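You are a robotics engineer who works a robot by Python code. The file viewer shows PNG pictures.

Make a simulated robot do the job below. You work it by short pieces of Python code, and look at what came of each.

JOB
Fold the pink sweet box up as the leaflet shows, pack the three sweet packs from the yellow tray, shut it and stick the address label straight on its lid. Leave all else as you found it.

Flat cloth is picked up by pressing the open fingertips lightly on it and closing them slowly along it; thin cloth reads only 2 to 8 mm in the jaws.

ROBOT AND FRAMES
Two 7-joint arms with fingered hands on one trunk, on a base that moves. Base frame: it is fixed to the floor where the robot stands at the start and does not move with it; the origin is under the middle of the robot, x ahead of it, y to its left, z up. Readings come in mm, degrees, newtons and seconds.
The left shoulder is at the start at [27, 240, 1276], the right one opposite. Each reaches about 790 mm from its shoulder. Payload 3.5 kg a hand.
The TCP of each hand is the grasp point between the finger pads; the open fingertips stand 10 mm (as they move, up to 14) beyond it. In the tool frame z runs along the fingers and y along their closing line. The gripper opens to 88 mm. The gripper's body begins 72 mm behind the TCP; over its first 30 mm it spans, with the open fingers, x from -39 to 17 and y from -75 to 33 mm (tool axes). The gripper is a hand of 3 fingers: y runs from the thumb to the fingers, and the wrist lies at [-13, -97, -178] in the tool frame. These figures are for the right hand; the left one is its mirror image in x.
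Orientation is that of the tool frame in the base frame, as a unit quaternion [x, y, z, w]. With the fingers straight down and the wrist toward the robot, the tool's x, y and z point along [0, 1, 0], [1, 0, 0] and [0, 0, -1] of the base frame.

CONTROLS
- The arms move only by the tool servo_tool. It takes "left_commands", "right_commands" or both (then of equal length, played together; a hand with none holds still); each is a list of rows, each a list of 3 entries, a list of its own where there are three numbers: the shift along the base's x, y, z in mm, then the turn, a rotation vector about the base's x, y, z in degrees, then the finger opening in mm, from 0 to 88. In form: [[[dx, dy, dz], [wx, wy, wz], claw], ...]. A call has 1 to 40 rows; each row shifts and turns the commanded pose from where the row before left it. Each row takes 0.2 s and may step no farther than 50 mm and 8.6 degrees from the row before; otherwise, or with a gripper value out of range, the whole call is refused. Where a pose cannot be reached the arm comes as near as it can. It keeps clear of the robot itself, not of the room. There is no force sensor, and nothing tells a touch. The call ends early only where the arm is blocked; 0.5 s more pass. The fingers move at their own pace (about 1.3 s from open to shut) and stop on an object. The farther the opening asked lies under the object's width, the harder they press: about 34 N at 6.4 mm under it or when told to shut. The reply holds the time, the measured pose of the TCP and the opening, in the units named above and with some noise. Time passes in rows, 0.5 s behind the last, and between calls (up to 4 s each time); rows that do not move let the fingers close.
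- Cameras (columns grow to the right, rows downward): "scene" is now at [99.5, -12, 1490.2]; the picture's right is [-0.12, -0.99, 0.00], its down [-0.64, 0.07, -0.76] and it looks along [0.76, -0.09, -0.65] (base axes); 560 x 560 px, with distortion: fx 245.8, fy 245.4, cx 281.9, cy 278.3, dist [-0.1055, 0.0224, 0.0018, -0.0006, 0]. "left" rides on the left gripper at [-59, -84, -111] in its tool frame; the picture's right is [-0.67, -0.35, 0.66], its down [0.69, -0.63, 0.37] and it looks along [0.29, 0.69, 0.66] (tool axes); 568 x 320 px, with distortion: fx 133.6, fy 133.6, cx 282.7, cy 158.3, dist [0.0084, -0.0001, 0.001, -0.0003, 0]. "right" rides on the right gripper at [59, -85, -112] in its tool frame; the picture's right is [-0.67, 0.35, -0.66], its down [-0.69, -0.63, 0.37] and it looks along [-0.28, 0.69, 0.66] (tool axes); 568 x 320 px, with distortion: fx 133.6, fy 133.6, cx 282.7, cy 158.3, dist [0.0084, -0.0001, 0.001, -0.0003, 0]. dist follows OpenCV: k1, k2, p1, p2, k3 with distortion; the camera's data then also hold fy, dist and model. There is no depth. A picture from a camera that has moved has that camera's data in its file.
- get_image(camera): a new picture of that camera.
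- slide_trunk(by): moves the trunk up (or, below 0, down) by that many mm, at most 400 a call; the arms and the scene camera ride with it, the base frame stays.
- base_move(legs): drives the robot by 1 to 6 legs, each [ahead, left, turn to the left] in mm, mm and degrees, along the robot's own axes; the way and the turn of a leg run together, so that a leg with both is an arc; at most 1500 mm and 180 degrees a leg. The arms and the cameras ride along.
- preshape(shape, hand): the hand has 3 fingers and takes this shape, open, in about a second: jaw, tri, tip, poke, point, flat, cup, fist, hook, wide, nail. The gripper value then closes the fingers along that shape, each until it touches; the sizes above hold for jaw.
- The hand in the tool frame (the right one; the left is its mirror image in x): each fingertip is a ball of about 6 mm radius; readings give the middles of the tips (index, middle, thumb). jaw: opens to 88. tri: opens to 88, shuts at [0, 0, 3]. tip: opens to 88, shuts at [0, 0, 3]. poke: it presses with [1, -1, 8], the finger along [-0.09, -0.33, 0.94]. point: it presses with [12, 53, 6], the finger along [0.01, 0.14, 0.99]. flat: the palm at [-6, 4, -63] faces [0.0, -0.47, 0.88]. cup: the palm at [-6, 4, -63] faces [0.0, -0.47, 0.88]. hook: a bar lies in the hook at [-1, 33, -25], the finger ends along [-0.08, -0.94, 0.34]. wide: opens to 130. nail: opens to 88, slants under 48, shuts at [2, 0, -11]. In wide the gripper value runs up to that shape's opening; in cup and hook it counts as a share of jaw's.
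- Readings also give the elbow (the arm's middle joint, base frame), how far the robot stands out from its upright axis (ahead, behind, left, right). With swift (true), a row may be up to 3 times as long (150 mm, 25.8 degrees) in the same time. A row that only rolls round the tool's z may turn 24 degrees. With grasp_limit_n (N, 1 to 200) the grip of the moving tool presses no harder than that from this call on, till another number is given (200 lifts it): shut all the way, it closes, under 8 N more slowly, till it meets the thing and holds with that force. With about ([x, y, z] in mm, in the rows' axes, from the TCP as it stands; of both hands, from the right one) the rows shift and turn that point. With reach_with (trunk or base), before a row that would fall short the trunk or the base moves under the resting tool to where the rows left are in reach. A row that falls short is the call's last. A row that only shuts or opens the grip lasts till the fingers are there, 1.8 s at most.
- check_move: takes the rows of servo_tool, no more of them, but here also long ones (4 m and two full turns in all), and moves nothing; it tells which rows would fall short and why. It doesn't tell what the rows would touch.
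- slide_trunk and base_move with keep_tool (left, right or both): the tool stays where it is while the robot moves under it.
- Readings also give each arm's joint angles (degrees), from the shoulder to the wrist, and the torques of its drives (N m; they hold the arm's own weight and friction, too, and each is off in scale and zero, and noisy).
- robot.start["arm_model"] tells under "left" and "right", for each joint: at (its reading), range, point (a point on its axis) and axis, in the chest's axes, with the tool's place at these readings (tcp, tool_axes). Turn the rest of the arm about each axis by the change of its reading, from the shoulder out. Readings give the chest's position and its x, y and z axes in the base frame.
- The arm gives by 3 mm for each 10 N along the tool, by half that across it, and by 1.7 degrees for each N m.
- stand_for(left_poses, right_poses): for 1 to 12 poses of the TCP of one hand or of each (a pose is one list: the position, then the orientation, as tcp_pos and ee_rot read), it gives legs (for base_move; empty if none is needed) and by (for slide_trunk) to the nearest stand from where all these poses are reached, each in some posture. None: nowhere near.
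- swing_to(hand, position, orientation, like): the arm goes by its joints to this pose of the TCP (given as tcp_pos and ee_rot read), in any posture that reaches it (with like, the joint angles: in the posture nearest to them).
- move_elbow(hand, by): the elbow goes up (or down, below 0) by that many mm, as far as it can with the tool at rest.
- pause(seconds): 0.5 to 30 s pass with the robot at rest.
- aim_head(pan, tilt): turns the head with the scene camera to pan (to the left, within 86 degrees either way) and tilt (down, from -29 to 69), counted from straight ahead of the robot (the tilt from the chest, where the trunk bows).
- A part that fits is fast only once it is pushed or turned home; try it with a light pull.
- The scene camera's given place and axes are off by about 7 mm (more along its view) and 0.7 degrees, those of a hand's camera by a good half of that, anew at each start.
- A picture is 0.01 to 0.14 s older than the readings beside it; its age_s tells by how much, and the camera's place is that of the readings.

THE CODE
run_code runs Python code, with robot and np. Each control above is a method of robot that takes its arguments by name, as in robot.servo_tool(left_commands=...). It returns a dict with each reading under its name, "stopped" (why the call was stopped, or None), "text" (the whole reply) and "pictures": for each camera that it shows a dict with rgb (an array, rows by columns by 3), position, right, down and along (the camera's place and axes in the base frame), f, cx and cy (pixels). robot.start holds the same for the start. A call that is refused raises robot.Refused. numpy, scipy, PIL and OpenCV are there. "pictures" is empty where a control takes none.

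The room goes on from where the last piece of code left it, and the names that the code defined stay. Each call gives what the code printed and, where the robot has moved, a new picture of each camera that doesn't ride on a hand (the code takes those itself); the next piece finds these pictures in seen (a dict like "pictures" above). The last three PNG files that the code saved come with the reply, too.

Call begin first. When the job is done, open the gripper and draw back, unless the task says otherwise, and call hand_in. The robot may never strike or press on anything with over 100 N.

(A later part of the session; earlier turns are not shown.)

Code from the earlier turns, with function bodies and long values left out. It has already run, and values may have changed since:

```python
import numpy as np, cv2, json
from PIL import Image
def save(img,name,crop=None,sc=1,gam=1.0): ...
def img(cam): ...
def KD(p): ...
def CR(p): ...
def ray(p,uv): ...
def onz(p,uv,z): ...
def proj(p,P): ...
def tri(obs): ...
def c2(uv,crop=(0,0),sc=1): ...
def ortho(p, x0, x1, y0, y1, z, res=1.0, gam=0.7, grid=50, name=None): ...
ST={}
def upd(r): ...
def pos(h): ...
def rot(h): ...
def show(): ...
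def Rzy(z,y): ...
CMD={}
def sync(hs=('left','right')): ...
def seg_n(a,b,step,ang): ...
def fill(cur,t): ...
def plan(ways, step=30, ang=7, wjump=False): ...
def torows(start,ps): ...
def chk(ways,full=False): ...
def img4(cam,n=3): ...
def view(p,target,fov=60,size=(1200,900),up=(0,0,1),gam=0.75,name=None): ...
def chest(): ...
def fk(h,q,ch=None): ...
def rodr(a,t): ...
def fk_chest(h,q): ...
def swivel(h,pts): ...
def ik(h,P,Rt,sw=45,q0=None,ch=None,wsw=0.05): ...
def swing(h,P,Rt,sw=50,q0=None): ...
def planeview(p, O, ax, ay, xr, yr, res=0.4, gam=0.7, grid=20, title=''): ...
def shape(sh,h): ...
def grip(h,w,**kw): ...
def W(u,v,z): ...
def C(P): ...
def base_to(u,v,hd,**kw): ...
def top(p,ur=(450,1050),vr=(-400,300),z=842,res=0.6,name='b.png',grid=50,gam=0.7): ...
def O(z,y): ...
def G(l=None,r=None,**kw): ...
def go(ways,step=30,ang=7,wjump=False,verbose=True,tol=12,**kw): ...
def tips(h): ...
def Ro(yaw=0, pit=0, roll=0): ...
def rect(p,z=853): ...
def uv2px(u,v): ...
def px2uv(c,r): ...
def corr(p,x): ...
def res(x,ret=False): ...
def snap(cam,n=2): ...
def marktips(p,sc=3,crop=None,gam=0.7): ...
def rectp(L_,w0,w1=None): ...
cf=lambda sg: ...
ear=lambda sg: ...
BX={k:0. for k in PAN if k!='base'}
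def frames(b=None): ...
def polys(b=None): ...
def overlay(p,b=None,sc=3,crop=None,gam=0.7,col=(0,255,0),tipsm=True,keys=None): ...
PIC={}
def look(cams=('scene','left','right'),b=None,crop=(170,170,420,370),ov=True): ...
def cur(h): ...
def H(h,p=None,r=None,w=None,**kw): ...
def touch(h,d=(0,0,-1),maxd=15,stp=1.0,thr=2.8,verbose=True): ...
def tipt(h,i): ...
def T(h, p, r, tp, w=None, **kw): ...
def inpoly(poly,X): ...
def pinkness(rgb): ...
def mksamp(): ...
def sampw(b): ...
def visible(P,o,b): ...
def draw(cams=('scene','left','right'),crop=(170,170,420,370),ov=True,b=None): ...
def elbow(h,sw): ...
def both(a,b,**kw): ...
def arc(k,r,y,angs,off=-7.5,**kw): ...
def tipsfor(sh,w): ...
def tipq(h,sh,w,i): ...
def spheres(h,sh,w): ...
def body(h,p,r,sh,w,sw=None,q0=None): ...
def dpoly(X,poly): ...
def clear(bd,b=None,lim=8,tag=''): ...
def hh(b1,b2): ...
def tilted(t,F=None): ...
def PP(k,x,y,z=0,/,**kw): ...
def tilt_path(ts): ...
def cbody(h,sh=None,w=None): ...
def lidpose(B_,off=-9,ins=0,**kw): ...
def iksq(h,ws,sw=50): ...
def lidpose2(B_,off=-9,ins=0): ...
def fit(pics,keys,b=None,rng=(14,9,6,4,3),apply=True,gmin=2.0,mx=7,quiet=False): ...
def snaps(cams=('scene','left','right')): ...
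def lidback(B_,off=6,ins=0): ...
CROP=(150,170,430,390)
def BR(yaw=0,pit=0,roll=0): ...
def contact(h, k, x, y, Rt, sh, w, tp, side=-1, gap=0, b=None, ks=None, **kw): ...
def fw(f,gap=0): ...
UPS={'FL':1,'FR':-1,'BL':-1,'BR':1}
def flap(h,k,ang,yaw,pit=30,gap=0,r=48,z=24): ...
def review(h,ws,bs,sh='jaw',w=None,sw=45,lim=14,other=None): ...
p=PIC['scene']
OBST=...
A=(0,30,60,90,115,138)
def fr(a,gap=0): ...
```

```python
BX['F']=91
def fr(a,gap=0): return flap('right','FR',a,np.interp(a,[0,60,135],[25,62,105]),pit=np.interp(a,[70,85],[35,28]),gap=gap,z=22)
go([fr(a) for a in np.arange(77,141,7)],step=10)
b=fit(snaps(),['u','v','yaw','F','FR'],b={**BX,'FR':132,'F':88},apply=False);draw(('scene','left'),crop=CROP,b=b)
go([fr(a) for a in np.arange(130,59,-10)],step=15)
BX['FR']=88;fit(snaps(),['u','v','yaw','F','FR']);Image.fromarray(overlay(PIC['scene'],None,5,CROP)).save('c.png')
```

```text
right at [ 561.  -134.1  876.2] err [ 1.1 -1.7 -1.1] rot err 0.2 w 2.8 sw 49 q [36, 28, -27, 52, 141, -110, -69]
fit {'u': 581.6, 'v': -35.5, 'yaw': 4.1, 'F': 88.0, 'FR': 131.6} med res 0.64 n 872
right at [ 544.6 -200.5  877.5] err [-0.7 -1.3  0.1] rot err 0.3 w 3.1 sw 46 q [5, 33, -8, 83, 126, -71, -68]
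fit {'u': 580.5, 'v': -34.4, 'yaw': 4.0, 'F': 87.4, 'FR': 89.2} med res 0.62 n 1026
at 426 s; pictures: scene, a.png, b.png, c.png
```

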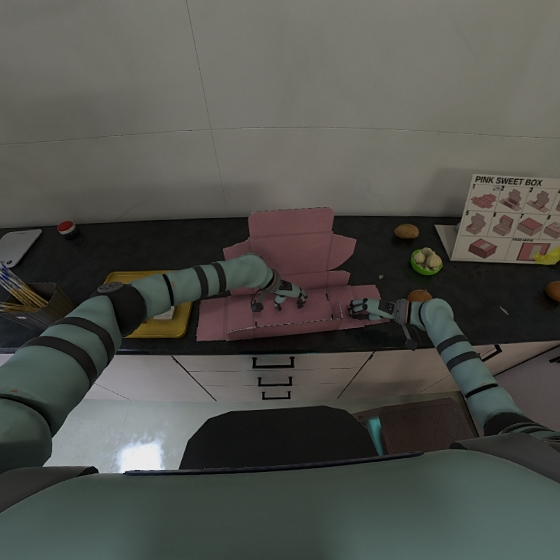

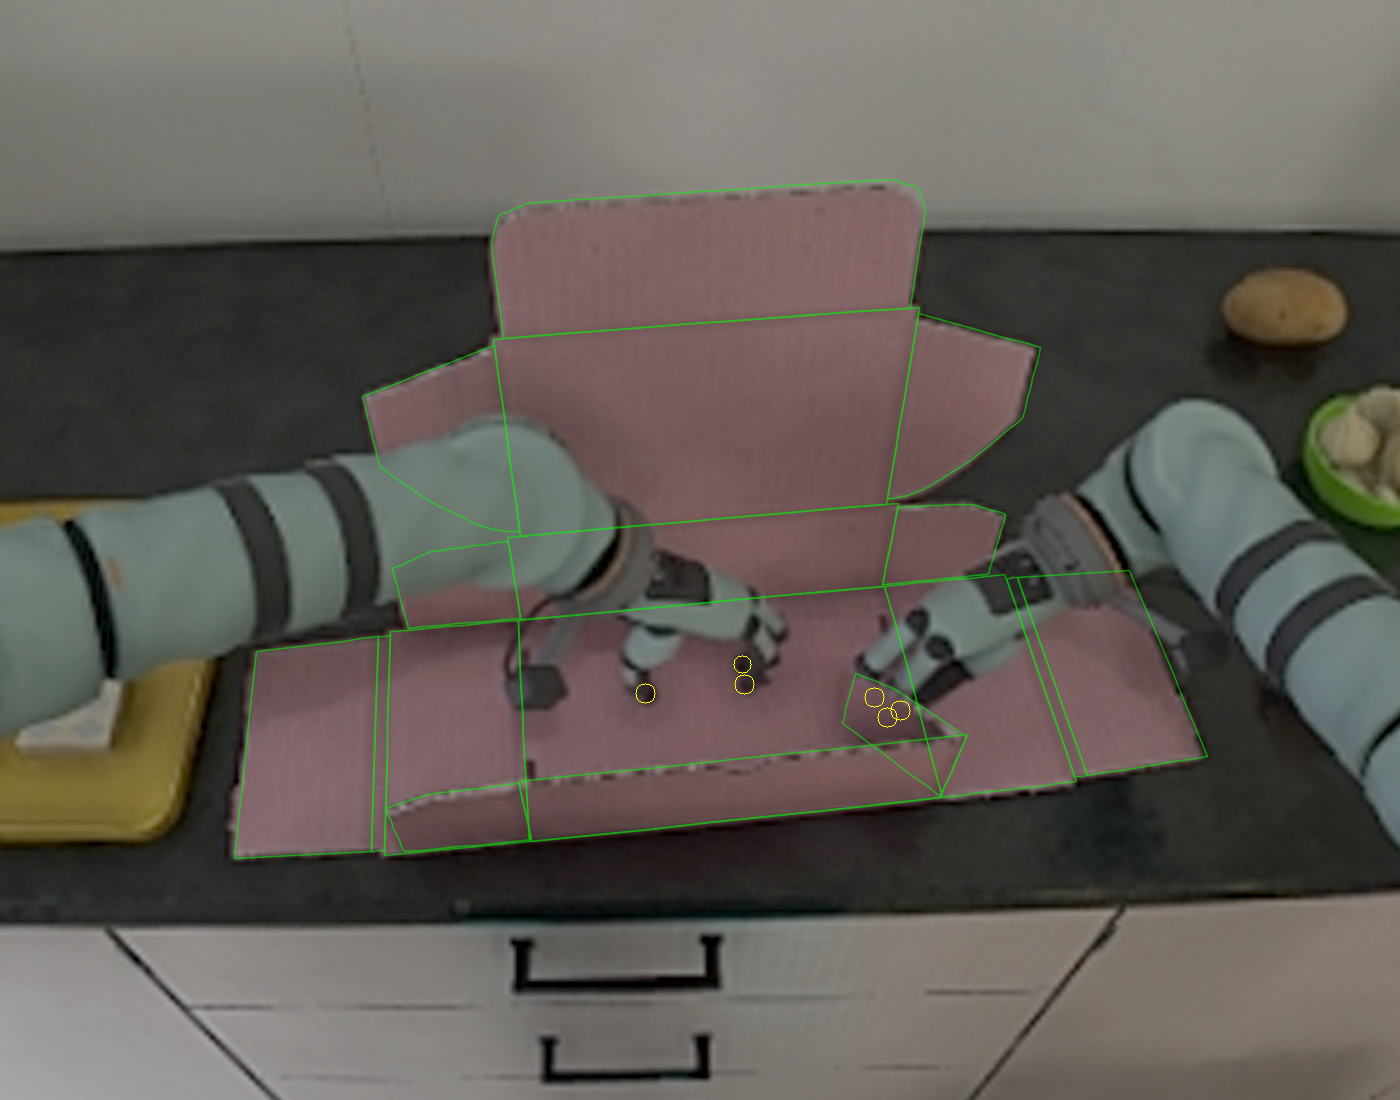

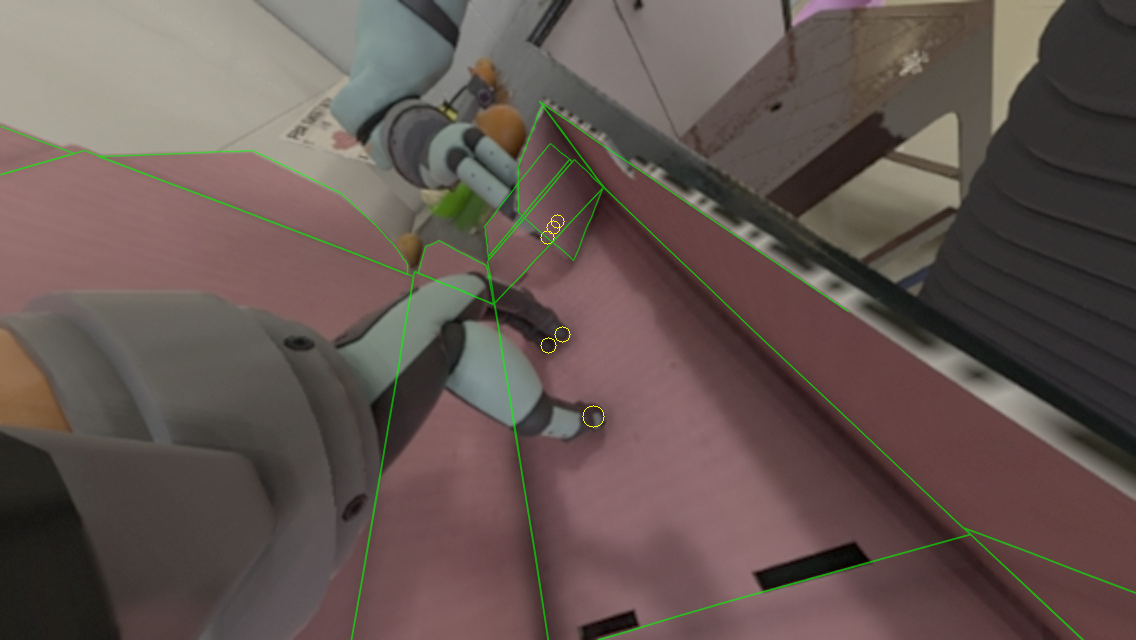

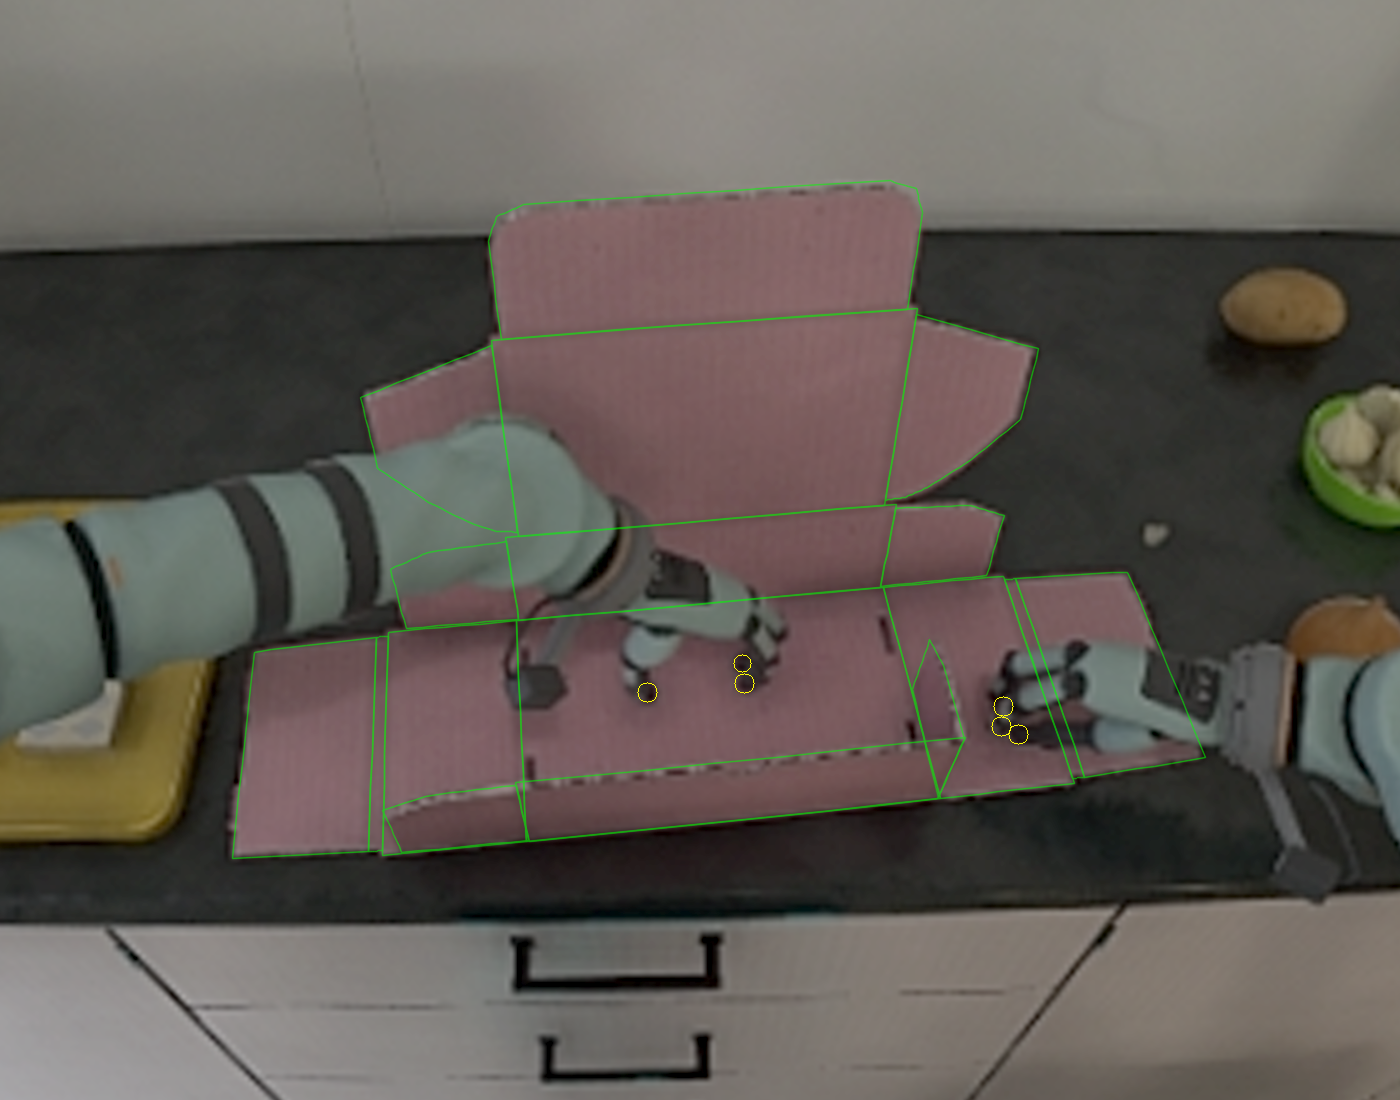

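```python
go([H('right',cur('right')+[0,-40,100],BR(70,15))]);go(H('left',cur('left')+[0,0,30]),step=10)
r=upd(robot.slide_trunk(by=-130,keep_tool='both'));sync();robot.aim_head(pan=-4,tilt=46);show()
def br_(a,gap=0): return flap('right','BR',a,np.interp(a,[0,60,135],[92,92,78]),pit=np.interp(a,[0,60],[14,24]),gap=gap,z=22,r=np.interp(a,[0,40],[52,48]))
review('right',[br_(0,15)]+[br_(a) for a in A],[{'BR':0}]+[{'BR':a} for a in A],other=cbody('left'),sw=55)
```

```text
right at [ 546.3 -240.3  977.2] err [ 1.  -1.1 -0.2] rot err 0.5 w 3.1 sw 63 q [15, 55, -14, 99, 122, -77, -39]
left at [590.5 -21.6 883.8] err [-0.1  0.8 -0.2] rot err 0.1 w 48.6 sw 82 q [63, 22, -78, 70, 100, -46, -20]
left [ 581.9 -107.6  885.2] y [0.01, -1.0, 0.0] z [0.0, -0.0, -1.0] w 48.6 jaw q [82.5, 37.5, -76.7, 96.3, 99.7, -53.4, 5.6] elb [527.1, 267.4, 1105.7]
right [ 506.4 -319.8  977.4] y [0.4, 0.88, 0.26] z [0.11, 0.23, -0.97] w 3.1 jaw q [19.0, 72.9, -1.6, 115.8, 134.5, -76.9, -23.0] elb [189.6, -537.1, 1059.5]
t 431.3 base [123.7, -2.0, -7.3] chest [144.7, -6.0, 1146.4]
{'BR': 0} e0 q[59, 41, -28, 52, 138, -108, -51] idx-mid 128 onion:73 | 
{'BR': 0} e0 q[55, 43, -26, 59, 138, -107, -48] idx-mid 120 onion:66 | idx-BR:0 idxtip-BR:6 palm-ER:8 thumb-BR:10 idx-ER:10 thumbtip-BR:12 palm-BR:13
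{'BR': 30} e0 q[49, 45, -23, 65, 142, -106, -48] mid-mid 115 onion:49 | idx-BR:0 idxtip-BR:6 mid-BR:10 palm-ER:12 mid-ER:14
{'BR': 60} e0 q[43, 46, -20, 74, 145, -103, -48] mid-mid 98 onion:36 | idx-BR:0 mid-BR:1 idxtip-BR:4 midtip-BR:7
{'BR': 90} e0 q[36, 48, -17, 86, 138, -93, -44] mid-mid 79 onion:39 | mid-BR:0 midtip-BR:7 idx-BR:7 idxtip-BR:10
{'BR': 115} e0 q[33, 48, -17, 94, 130, -84, -40] mid-mid 57 onion:49 | mid-BR:0 midtip-BR:6 idx-BR:12
{'BR': 138} e0 q[32, 47, -20, 98, 124, -77, -37] mid-mid 36 onion:60 | mid-BR:0 midtip-BR:5 thumb-FR:12
at 432 s; pictures: scene
```

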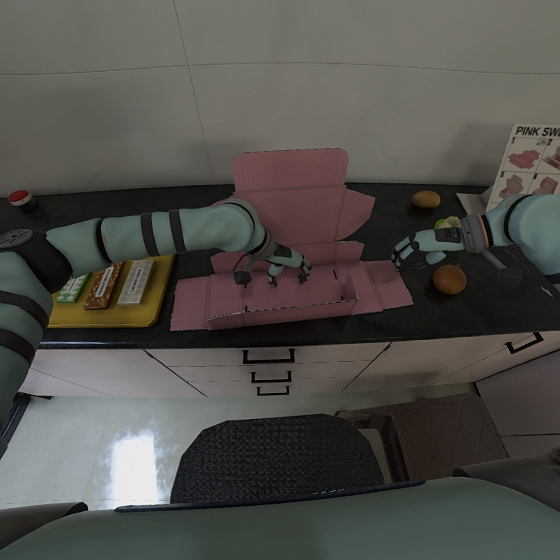

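```python
go(H('left',[cur('left')[0],cur('left')[1],865]),step=10);touch('left',thr=6,maxd=14,stp=2)
def br_(a,gap=0): return flap('right','BR',a,np.interp(a,[0,60,135],[97,92,80]),pit=np.interp(a,[0,60],[22,26]),gap=gap,z=22,r=np.interp(a,[0,40],[52,48]))
w=br_(0,14)['right']
go([{'right':(w[0]+W(-20,-60,90),w[1])},{'right':(w[0]+W(0,-50,15),w[1])},br_(0,14),br_(0,2)],step=20)
go([br_(a) for a in np.arange(0,71,7)],step=10)
CROP=(150,130,450,360)
BX['BR']=62;fit(snaps(),['u','v','yaw','B','lid','BR']);draw(('scene','right'),crop=CROP)
```

```text
left at [591.  -21.5 863.6] err [-0.4 -1.1 -1.4] rot err 0.0 w 48.6 sw 89 q [80, 36, -77, 95, 98, -52, 4]
left touch [(0.1, 860.1, 12.7), (1.9, 859.9, 11.1), (3.5, 859.8, 9.2), (6.0, 859.6, 7.9), (7.7, 859.6, 6.6)] 
 tips [[589.6, -53.7, 859.6], [603.9, -50.1, 860.8], [584.3, 9.8, 859.7]] cmd [591.4 -20.4 855. ]
right at [ 692.8 -191.6  877.6] err [0.4 3.9 0.7] rot err 0.1 w 3.1 sw 46 q [58, 37, -19, 46, 144, -121, -51]
right at [ 628.5 -186.   881. ] err [-1.6  1.8  0.8] rot err 0.4 w 2.5 sw 48 q [39, 42, -13, 77, 142, -106, -43]
fit {'u': 578.9, 'v': -35.2, 'yaw': 4.2, 'B': 92.0, 'lid': -0.4, 'BR': 59.8} med res 0.81 n 1031
at 442 s; pictures: scene, a.png, b.png
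```

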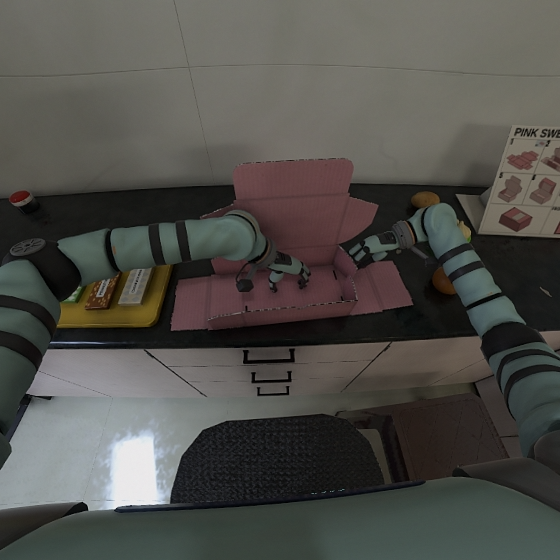

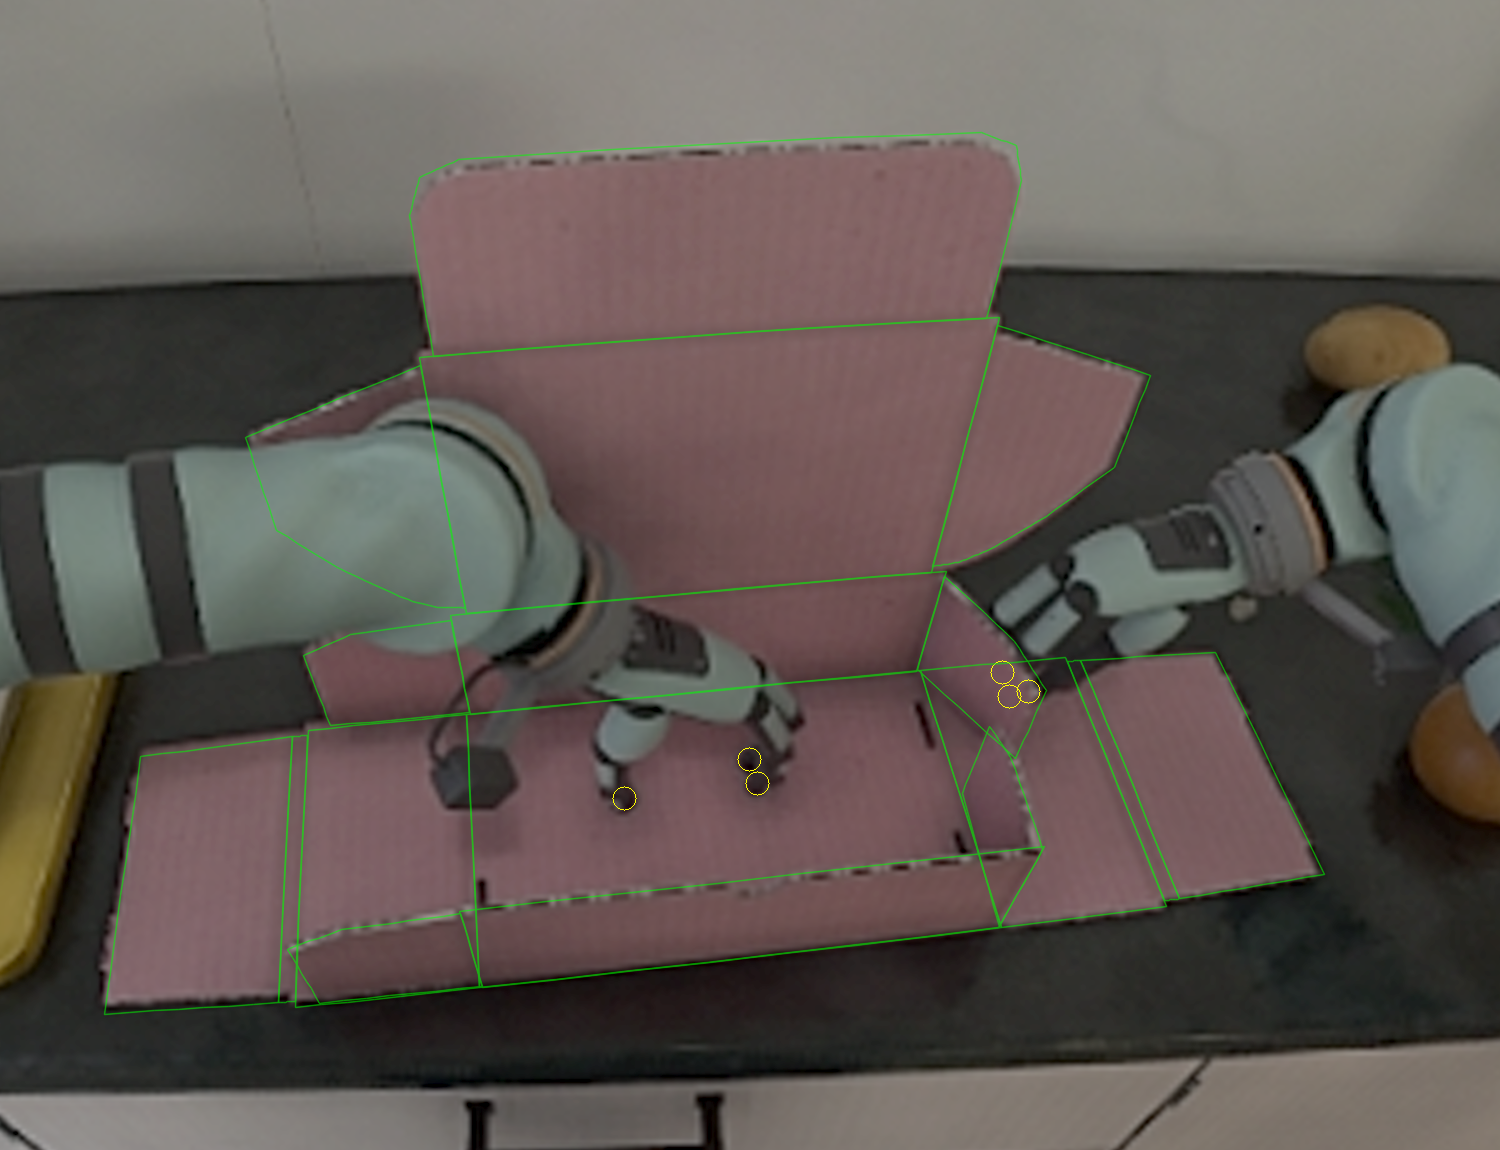

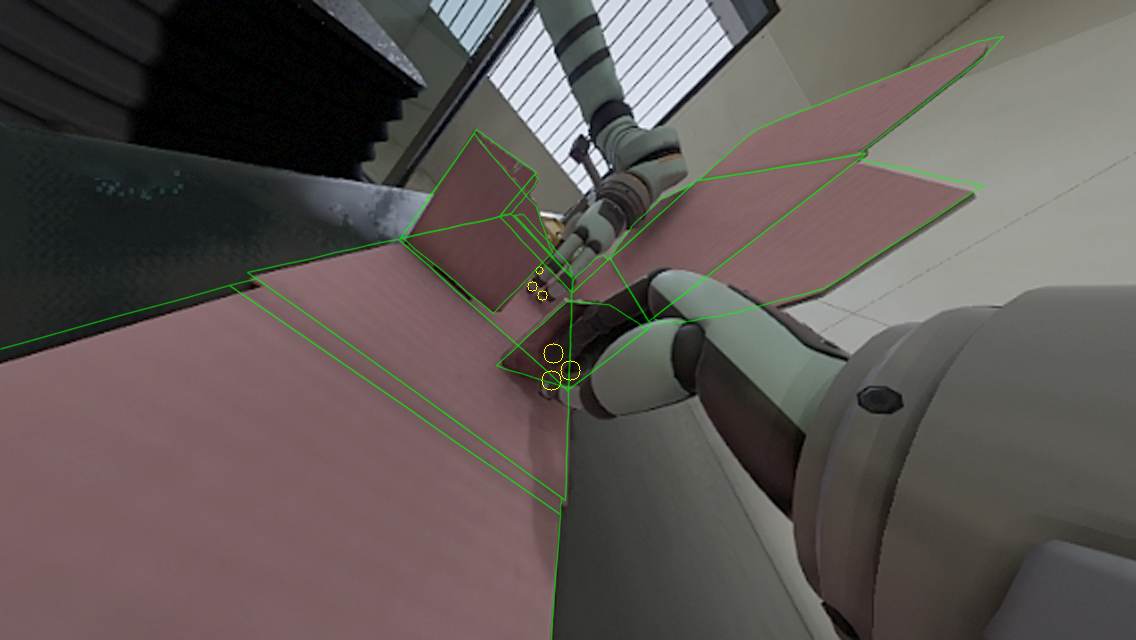

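```python
BX.update(B=88,u=580.5)
go([br_(a) for a in np.arange(77,141,7)],step=10)
b=fit(snaps(),['u','v','yaw','B','lid','BR'],b={**BX,'BR':130},apply=False);draw(('scene',),crop=CROP,b=b)
go([br_(a) for a in np.arange(130,69,-10)],step=15)
go(H('right',cur('right')+[-20,-60,70]))
BX['BR']=88;fit(snaps(),['u','v','yaw','B','lid','BR','FR','F']);Image.fromarray(overlay(PIC['scene'],None,5,CROP)).save('b.png');Image.fromarray(overlay(PIC['right'],None,2)).save('c.png')
```

```text
right at [ 607.6 -130.5  879.2] err [-1.9  0.8 -0.8] rot err 0.5 w 1.8 sw 44 q [31, 38, -11, 94, 124, -89, -35]
fit {'u': 579.7, 'v': -35.5, 'yaw': 4.2, 'B': 87.0, 'lid': -2.5, 'BR': 133.9} med res 0.72 n 879
right at [ 629.4 -186.8  879.5] err [-0.6  1.5  0. ] rot err 0.3 w 2.2 sw 48 q [39, 42, -13, 76, 142, -106, -44]
right at [ 609.  -247.9  949.8] err [-1.   0.4  0.3] rot err 0.4 w 2.2 sw 55 q [38, 55, -10, 81, 155, -111, -38]
fit {'u': 581.3, 'v': -34.3, 'yaw': 3.8, 'B': 85.2, 'lid': -2.4, 'BR': 89.1, 'FR': 87.2, 'F': 85.8} med res 0.67 n 1146
at 448 s; pictures: scene, a.png, b.png, c.png
```

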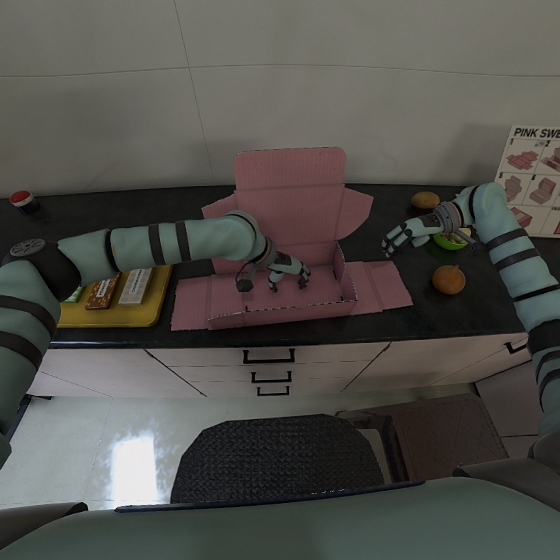

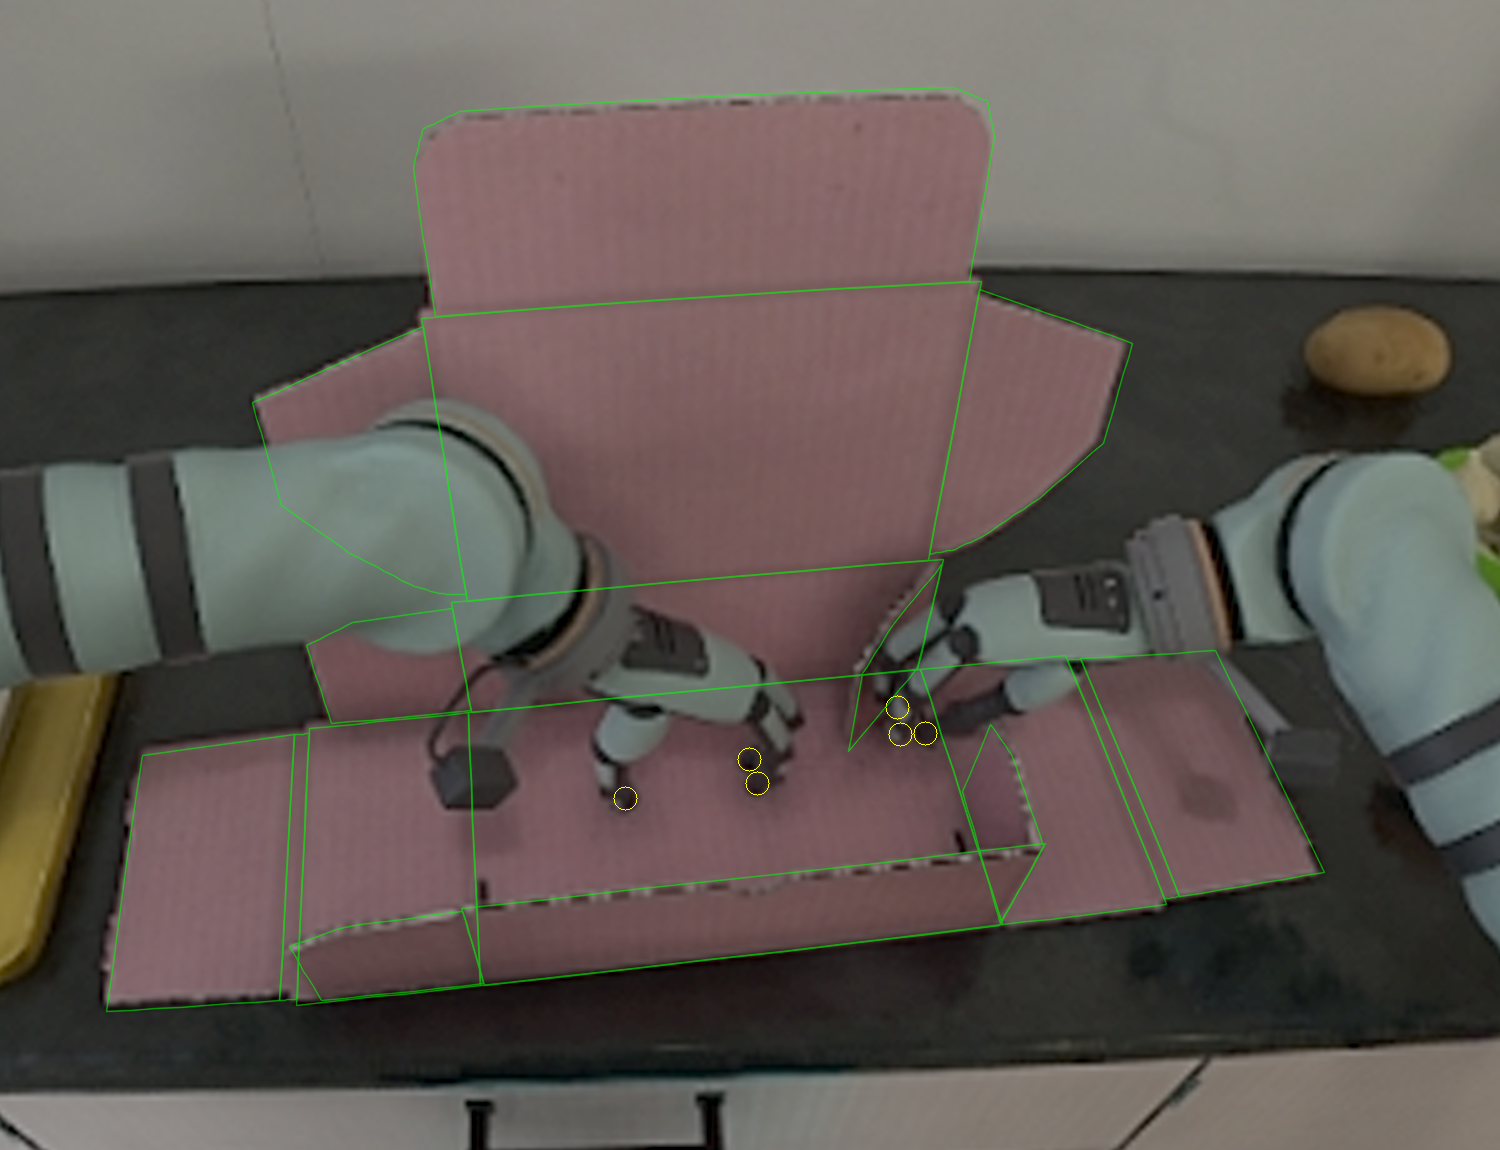

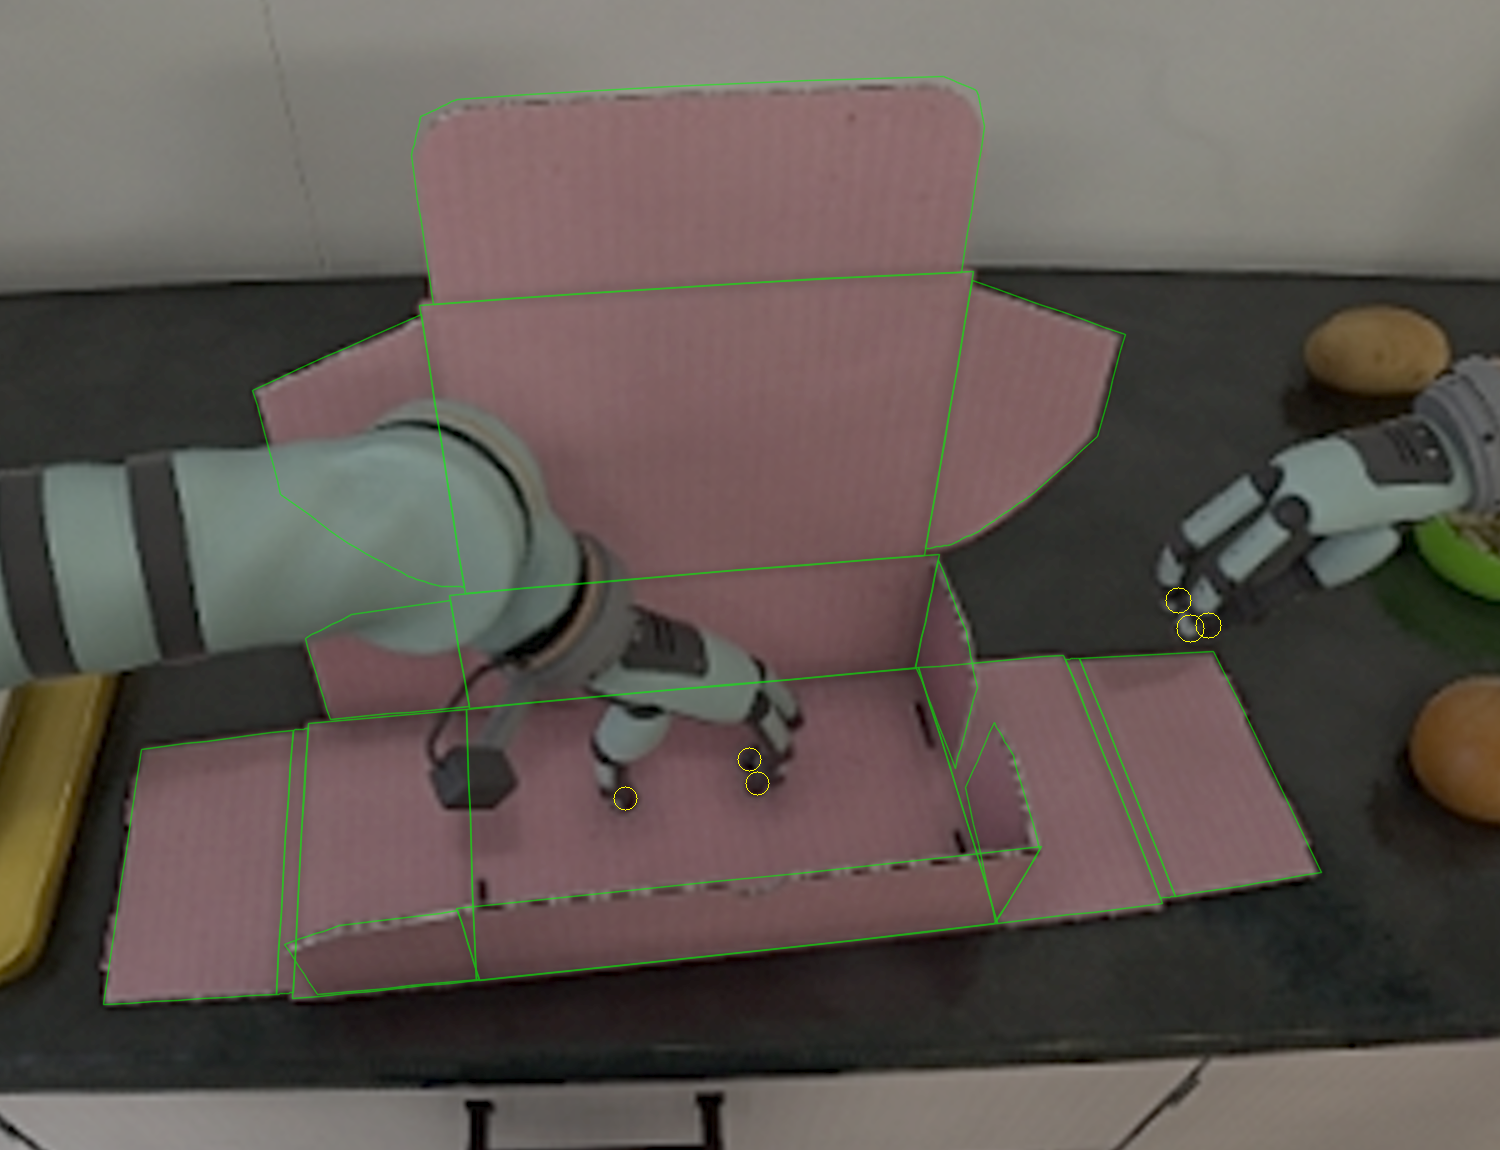

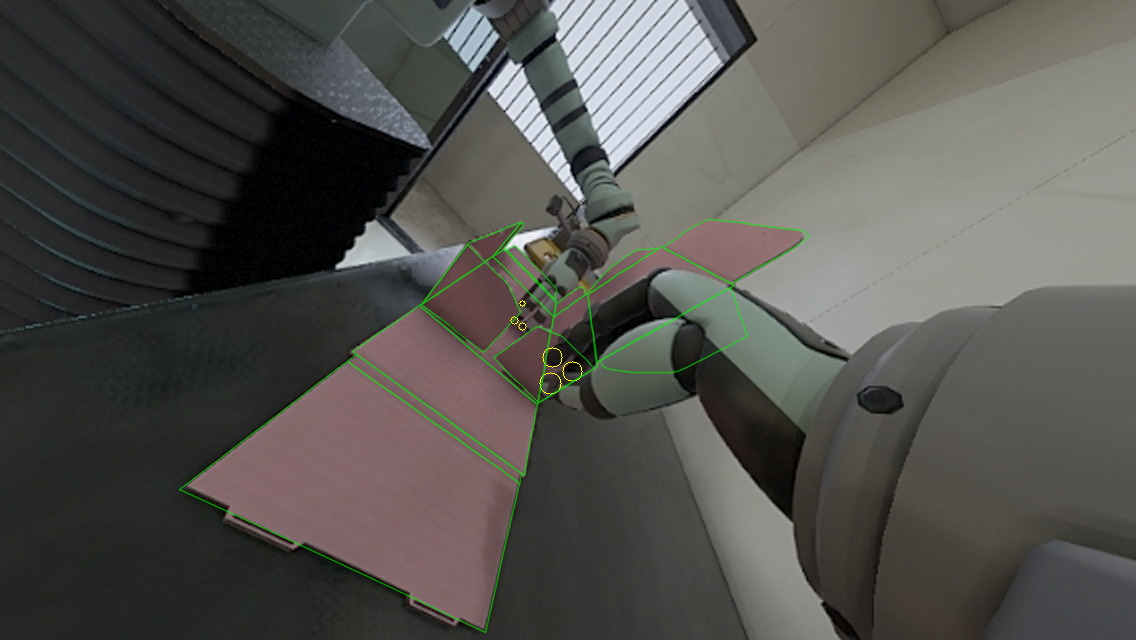

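```python
go(H('left',cur('left')+[-10,0,110]),step=20);go(H('left',[560,190,1000],BR(-70,15),4))
ph=PP('base',0,-28,9.5);Rb=BR(78,0)
clear(body('right',W(*ph),Rb,'jaw',50,sw=55),None,25)
go([H('right',[560,-200,1010],Rb,50),H('right',ph+[0,0,125]),H('right',ph+[0,0,3])],step=25);touch('right',thr=6.5,maxd=14,stp=2)
fit(snaps(),['u','v','yaw','B','lid','BR','FR','F'])
def bl_(a,gap=0): return flap('left','BL',a,-np.interp(a,[0,60,135],[97,92,80]),pit=np.interp(a,[0,60],[22,26]),gap=gap,z=22,r=np.interp(a,[0,40],[52,48]))
def fl_(a,gap=0): return flap('left','FL',a,-np.interp(a,[0,60,135],[35,62,102]),pit=np.interp(a,[0,60],[32,28]),gap=gap,z=22)
review('left',[bl_(a) for a in A],[{'BL':a} for a in A],other=cbody('right'),sw=55)
review('left',[fl_(0,25)]+[fl_(a) for a in A],[{}]+[{'FL':a,'BL':89} for a in A],other=cbody('right'),sw=55)
```

```text
left at [581.2 -22.3 964. ] err [-0.2 -1.9 -1. ] rot err 0.1 w 48.9 sw 91 q [90, 41, -73, 101, 108, -59, 11]
left at [559.3 188.8 999.2] err [-0.7 -1.2 -0.8] rot err 0.2 w 5.0 sw 96 q [64, 86, -56, 125, 121, -40, -13]
 midtip-base:1 idxtip-base:1 thumbtip-base:2 midtip-table:4 idxtip-table:4 thumbtip-table:5 thumb-base:19 mid-base:19
right at [580.9 -61.5 865.6] err [-2.3  0.7 -0.4] rot err 0.5 w 51.6 sw 57 q [46, 42, -36, 107, 100, -87, -1]
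right touch [(0.0, 860.1, 12.3), (1.5, 859.7, 11.8), (2.1, 859.2, 9.8), (4.6, 858.6, 7.8), (6.7, 859.2, 6.5)] 
 tips [[579.9, -29.2, 859.6], [593.8, -31.1, 859.6], [576.5, -92.0, 859.2]] cmd [583.2 -62.2 856. ]
fit {'u': 579.1, 'v': -33.4, 'yaw': 3.7, 'B': 81.5, 'lid': 2.6, 'BR': 91.2, 'FR': 88.8, 'F': 88.6} med res 0.67 n 1145
{'BL': 0} e0 q[55, 36, -33, 65, 136, -91, -49] mid-mid 145 tray580_285:55 | idx-BL:0 idxtip-BL:10 thumbtip-table:13
{'BL': 30} e0 q[48, 40, -30, 77, 133, -85, -46] mid-mid 137 tray580_285:48 | idx-BL:0 idxtip-BL:7 mid-BL:9 thumbtip-L:14
{'BL': 60} e0 q[43, 42, -29, 88, 129, -78, -42] mid-mid 119 tray580_285:52 | idx-BL:0 mid-BL:0 idxtip-BL:4 midtip-BL:7
{'BL': 90} e0 q[39, 42, -29, 97, 120, -70, -36] mid-mid 98 tray500_285:60 | mid-BL:0 midtip-BL:6 idx-BL:7 idxtip-BL:9
{'BL': 115} e0 q[39, 42, -31, 102, 111, -63, -30] mid-mid 75 tray500_360:63 | mid-BL:0 midtip-BL:5 idx-BL:11 idxtip-BL:13
{'BL': 138} e0 q[41, 40, -35, 103, 103, -58, -24] mid-mid 54 tray500_360:63 | mid-BL:0 midtip-BL:3
{} e36 q[-10, 39, -35, 141, 161, 36, -159] mid-idx 172 tray500_285:115 | 
{'FL': 0, 'BL': 89} e25 q[-2, 43, -36, 141, 161, 43, -155] mid-idx 158 tray500_285:108 | mid-FL:0 midtip-FL:4
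{'FL': 30, 'BL': 89} e1 q[33, 72, -61, 141, 161, 37, -120] mid-idx 149 tray500_285:75 | mid-FL:0 midtip-FL:5 idx-FL:12 idxtip-FL:13
{'FL': 60, 'BL': 89} e0 q[60, 76, -83, 131, 161, 16, -100] mid-idx 130 tray500_285:61 | mid-FL:0 midtip-FL:5 idx-FL:8 idxtip-FL:10 thumbtip-L:14
{'FL': 90, 'BL': 89} e0 q[32, 54, -37, 117, 103, -44, -28] mid-idx 100 tray500_285:63 | mid-FL:0 idx-FL:4 midtip-FL:5 idxtip-FL:6
{'FL': 115, 'BL': 89} e0 q[35, 42, -32, 106, 117, -66, -35] mid-idx 73 tray500_285:58 | mid-FL:0 idx-FL:0 idxtip-FL:2 midtip-FL:5
{'FL': 138, 'BL': 89} e0 q[41, 39, -36, 99, 126, -74, -41] mid-idx 54 tray500_285:55 | idx-FL:0 idxtip-FL:2 mid-FL:4 midtip-FL:8
at 460 s; pictures: scene
```

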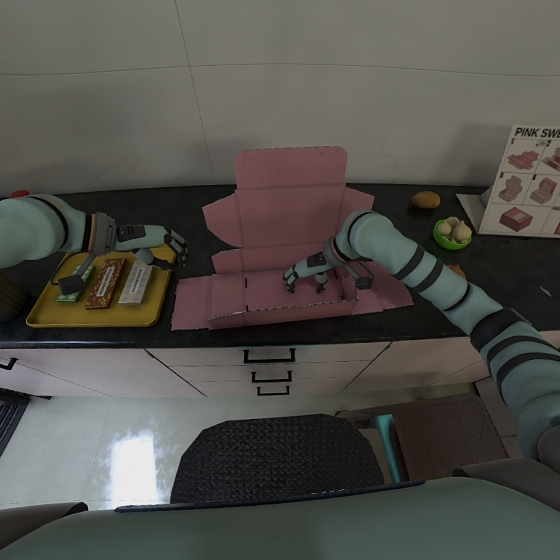

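```python
elbow('left',62);BX.update(B=84,lid=0)
w=bl_(0,14)['left']
go([{'left':(w[0]+W(-20,60,90),w[1])},{'left':(w[0]+W(0,45,20),w[1])},bl_(0,14),bl_(0,2)],step=20)
go([bl_(a) for a in np.arange(0,22,7)],step=10,verbose=False);BX['B']=89
go([bl_(a) for a in np.arange(28,71,7)],step=10)
b=fit(snaps(),['u','v','yaw','B','lid','BL'],b={**BX,'BL':60,'B':91},apply=False)
if abs(b['BL']-60)<12 and abs(b['u']-BX['u'])<4:
    go([bl_(a) for a in np.arange(77,141,7)],step=10)
    b=fit(snaps(),['u','v','yaw','B','lid','BL'],b={**BX,'BL':132,'B':86},apply=False);draw(('scene',),crop=CROP,b=b)
    go([bl_(a) for a in np.arange(130,69,-10)],step=15)
    go(H('left',cur('left')+[-20,60,70]))
    BX.update(BL=88,B=85);fit(snaps(),['u','v','yaw','B','lid','BL','F']);Image.fromarray(overlay(PIC['scene'],None,5,CROP)).save('b.png');Image.fromarray(overlay(PIC['left'],None,2)).save('c.png')
else: draw(crop=CROP,b=b)
```

```text
left swivel now 63 [-1.4  0.3 -1.9]
left at [671.7 139.5 875.1] err [-0.6 -2.  -0.1] rot err 0.1 w 5.3 sw 48 q [53, 34, -26, 67, 131, -95, -45]
left at [607.2 122.6 878. ] err [ 0.5 -2.2 -0.8] rot err 0.2 w 4.4 sw 48 q [38, 38, -22, 93, 122, -81, -37]
fit {'u': 579.7, 'v': -36.0, 'yaw': 3.6, 'B': 91.2, 'lid': 0.9, 'BL': 61.9} med res 0.80 n 1074
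left at [594.7  64.  879.1] err [ 0.8 -2.1 -0. ] rot err 0.4 w 5.0 sw 43 q [35, 32, -25, 104, 100, -69, -22]
fit {'u': 579.5, 'v': -34.5, 'yaw': 3.6, 'B': 84.1, 'lid': 2.4, 'BL': 132.7} med res 0.79 n 950
left at [605.8 122.  877.9] err [-0.9 -2.8 -0.9] rot err 0.2 w 5.2 sw 48 q [38, 37, -22, 93, 122, -82, -37]
left at [585.5 183.6 948.6] err [-1.2 -1.3 -0.2] rot err 0.2 w 5.2 sw 54 q [37, 50, -16, 101, 134, -86, -31]
fit {'u': 580.0, 'v': -32.5, 'yaw': 3.6, 'B': 83.4, 'lid': 0.6, 'BL': 92.6, 'F': 88.5} med res 0.63 n 1110
at 474 s; pictures: scene, a.png, b.png, c.png
```

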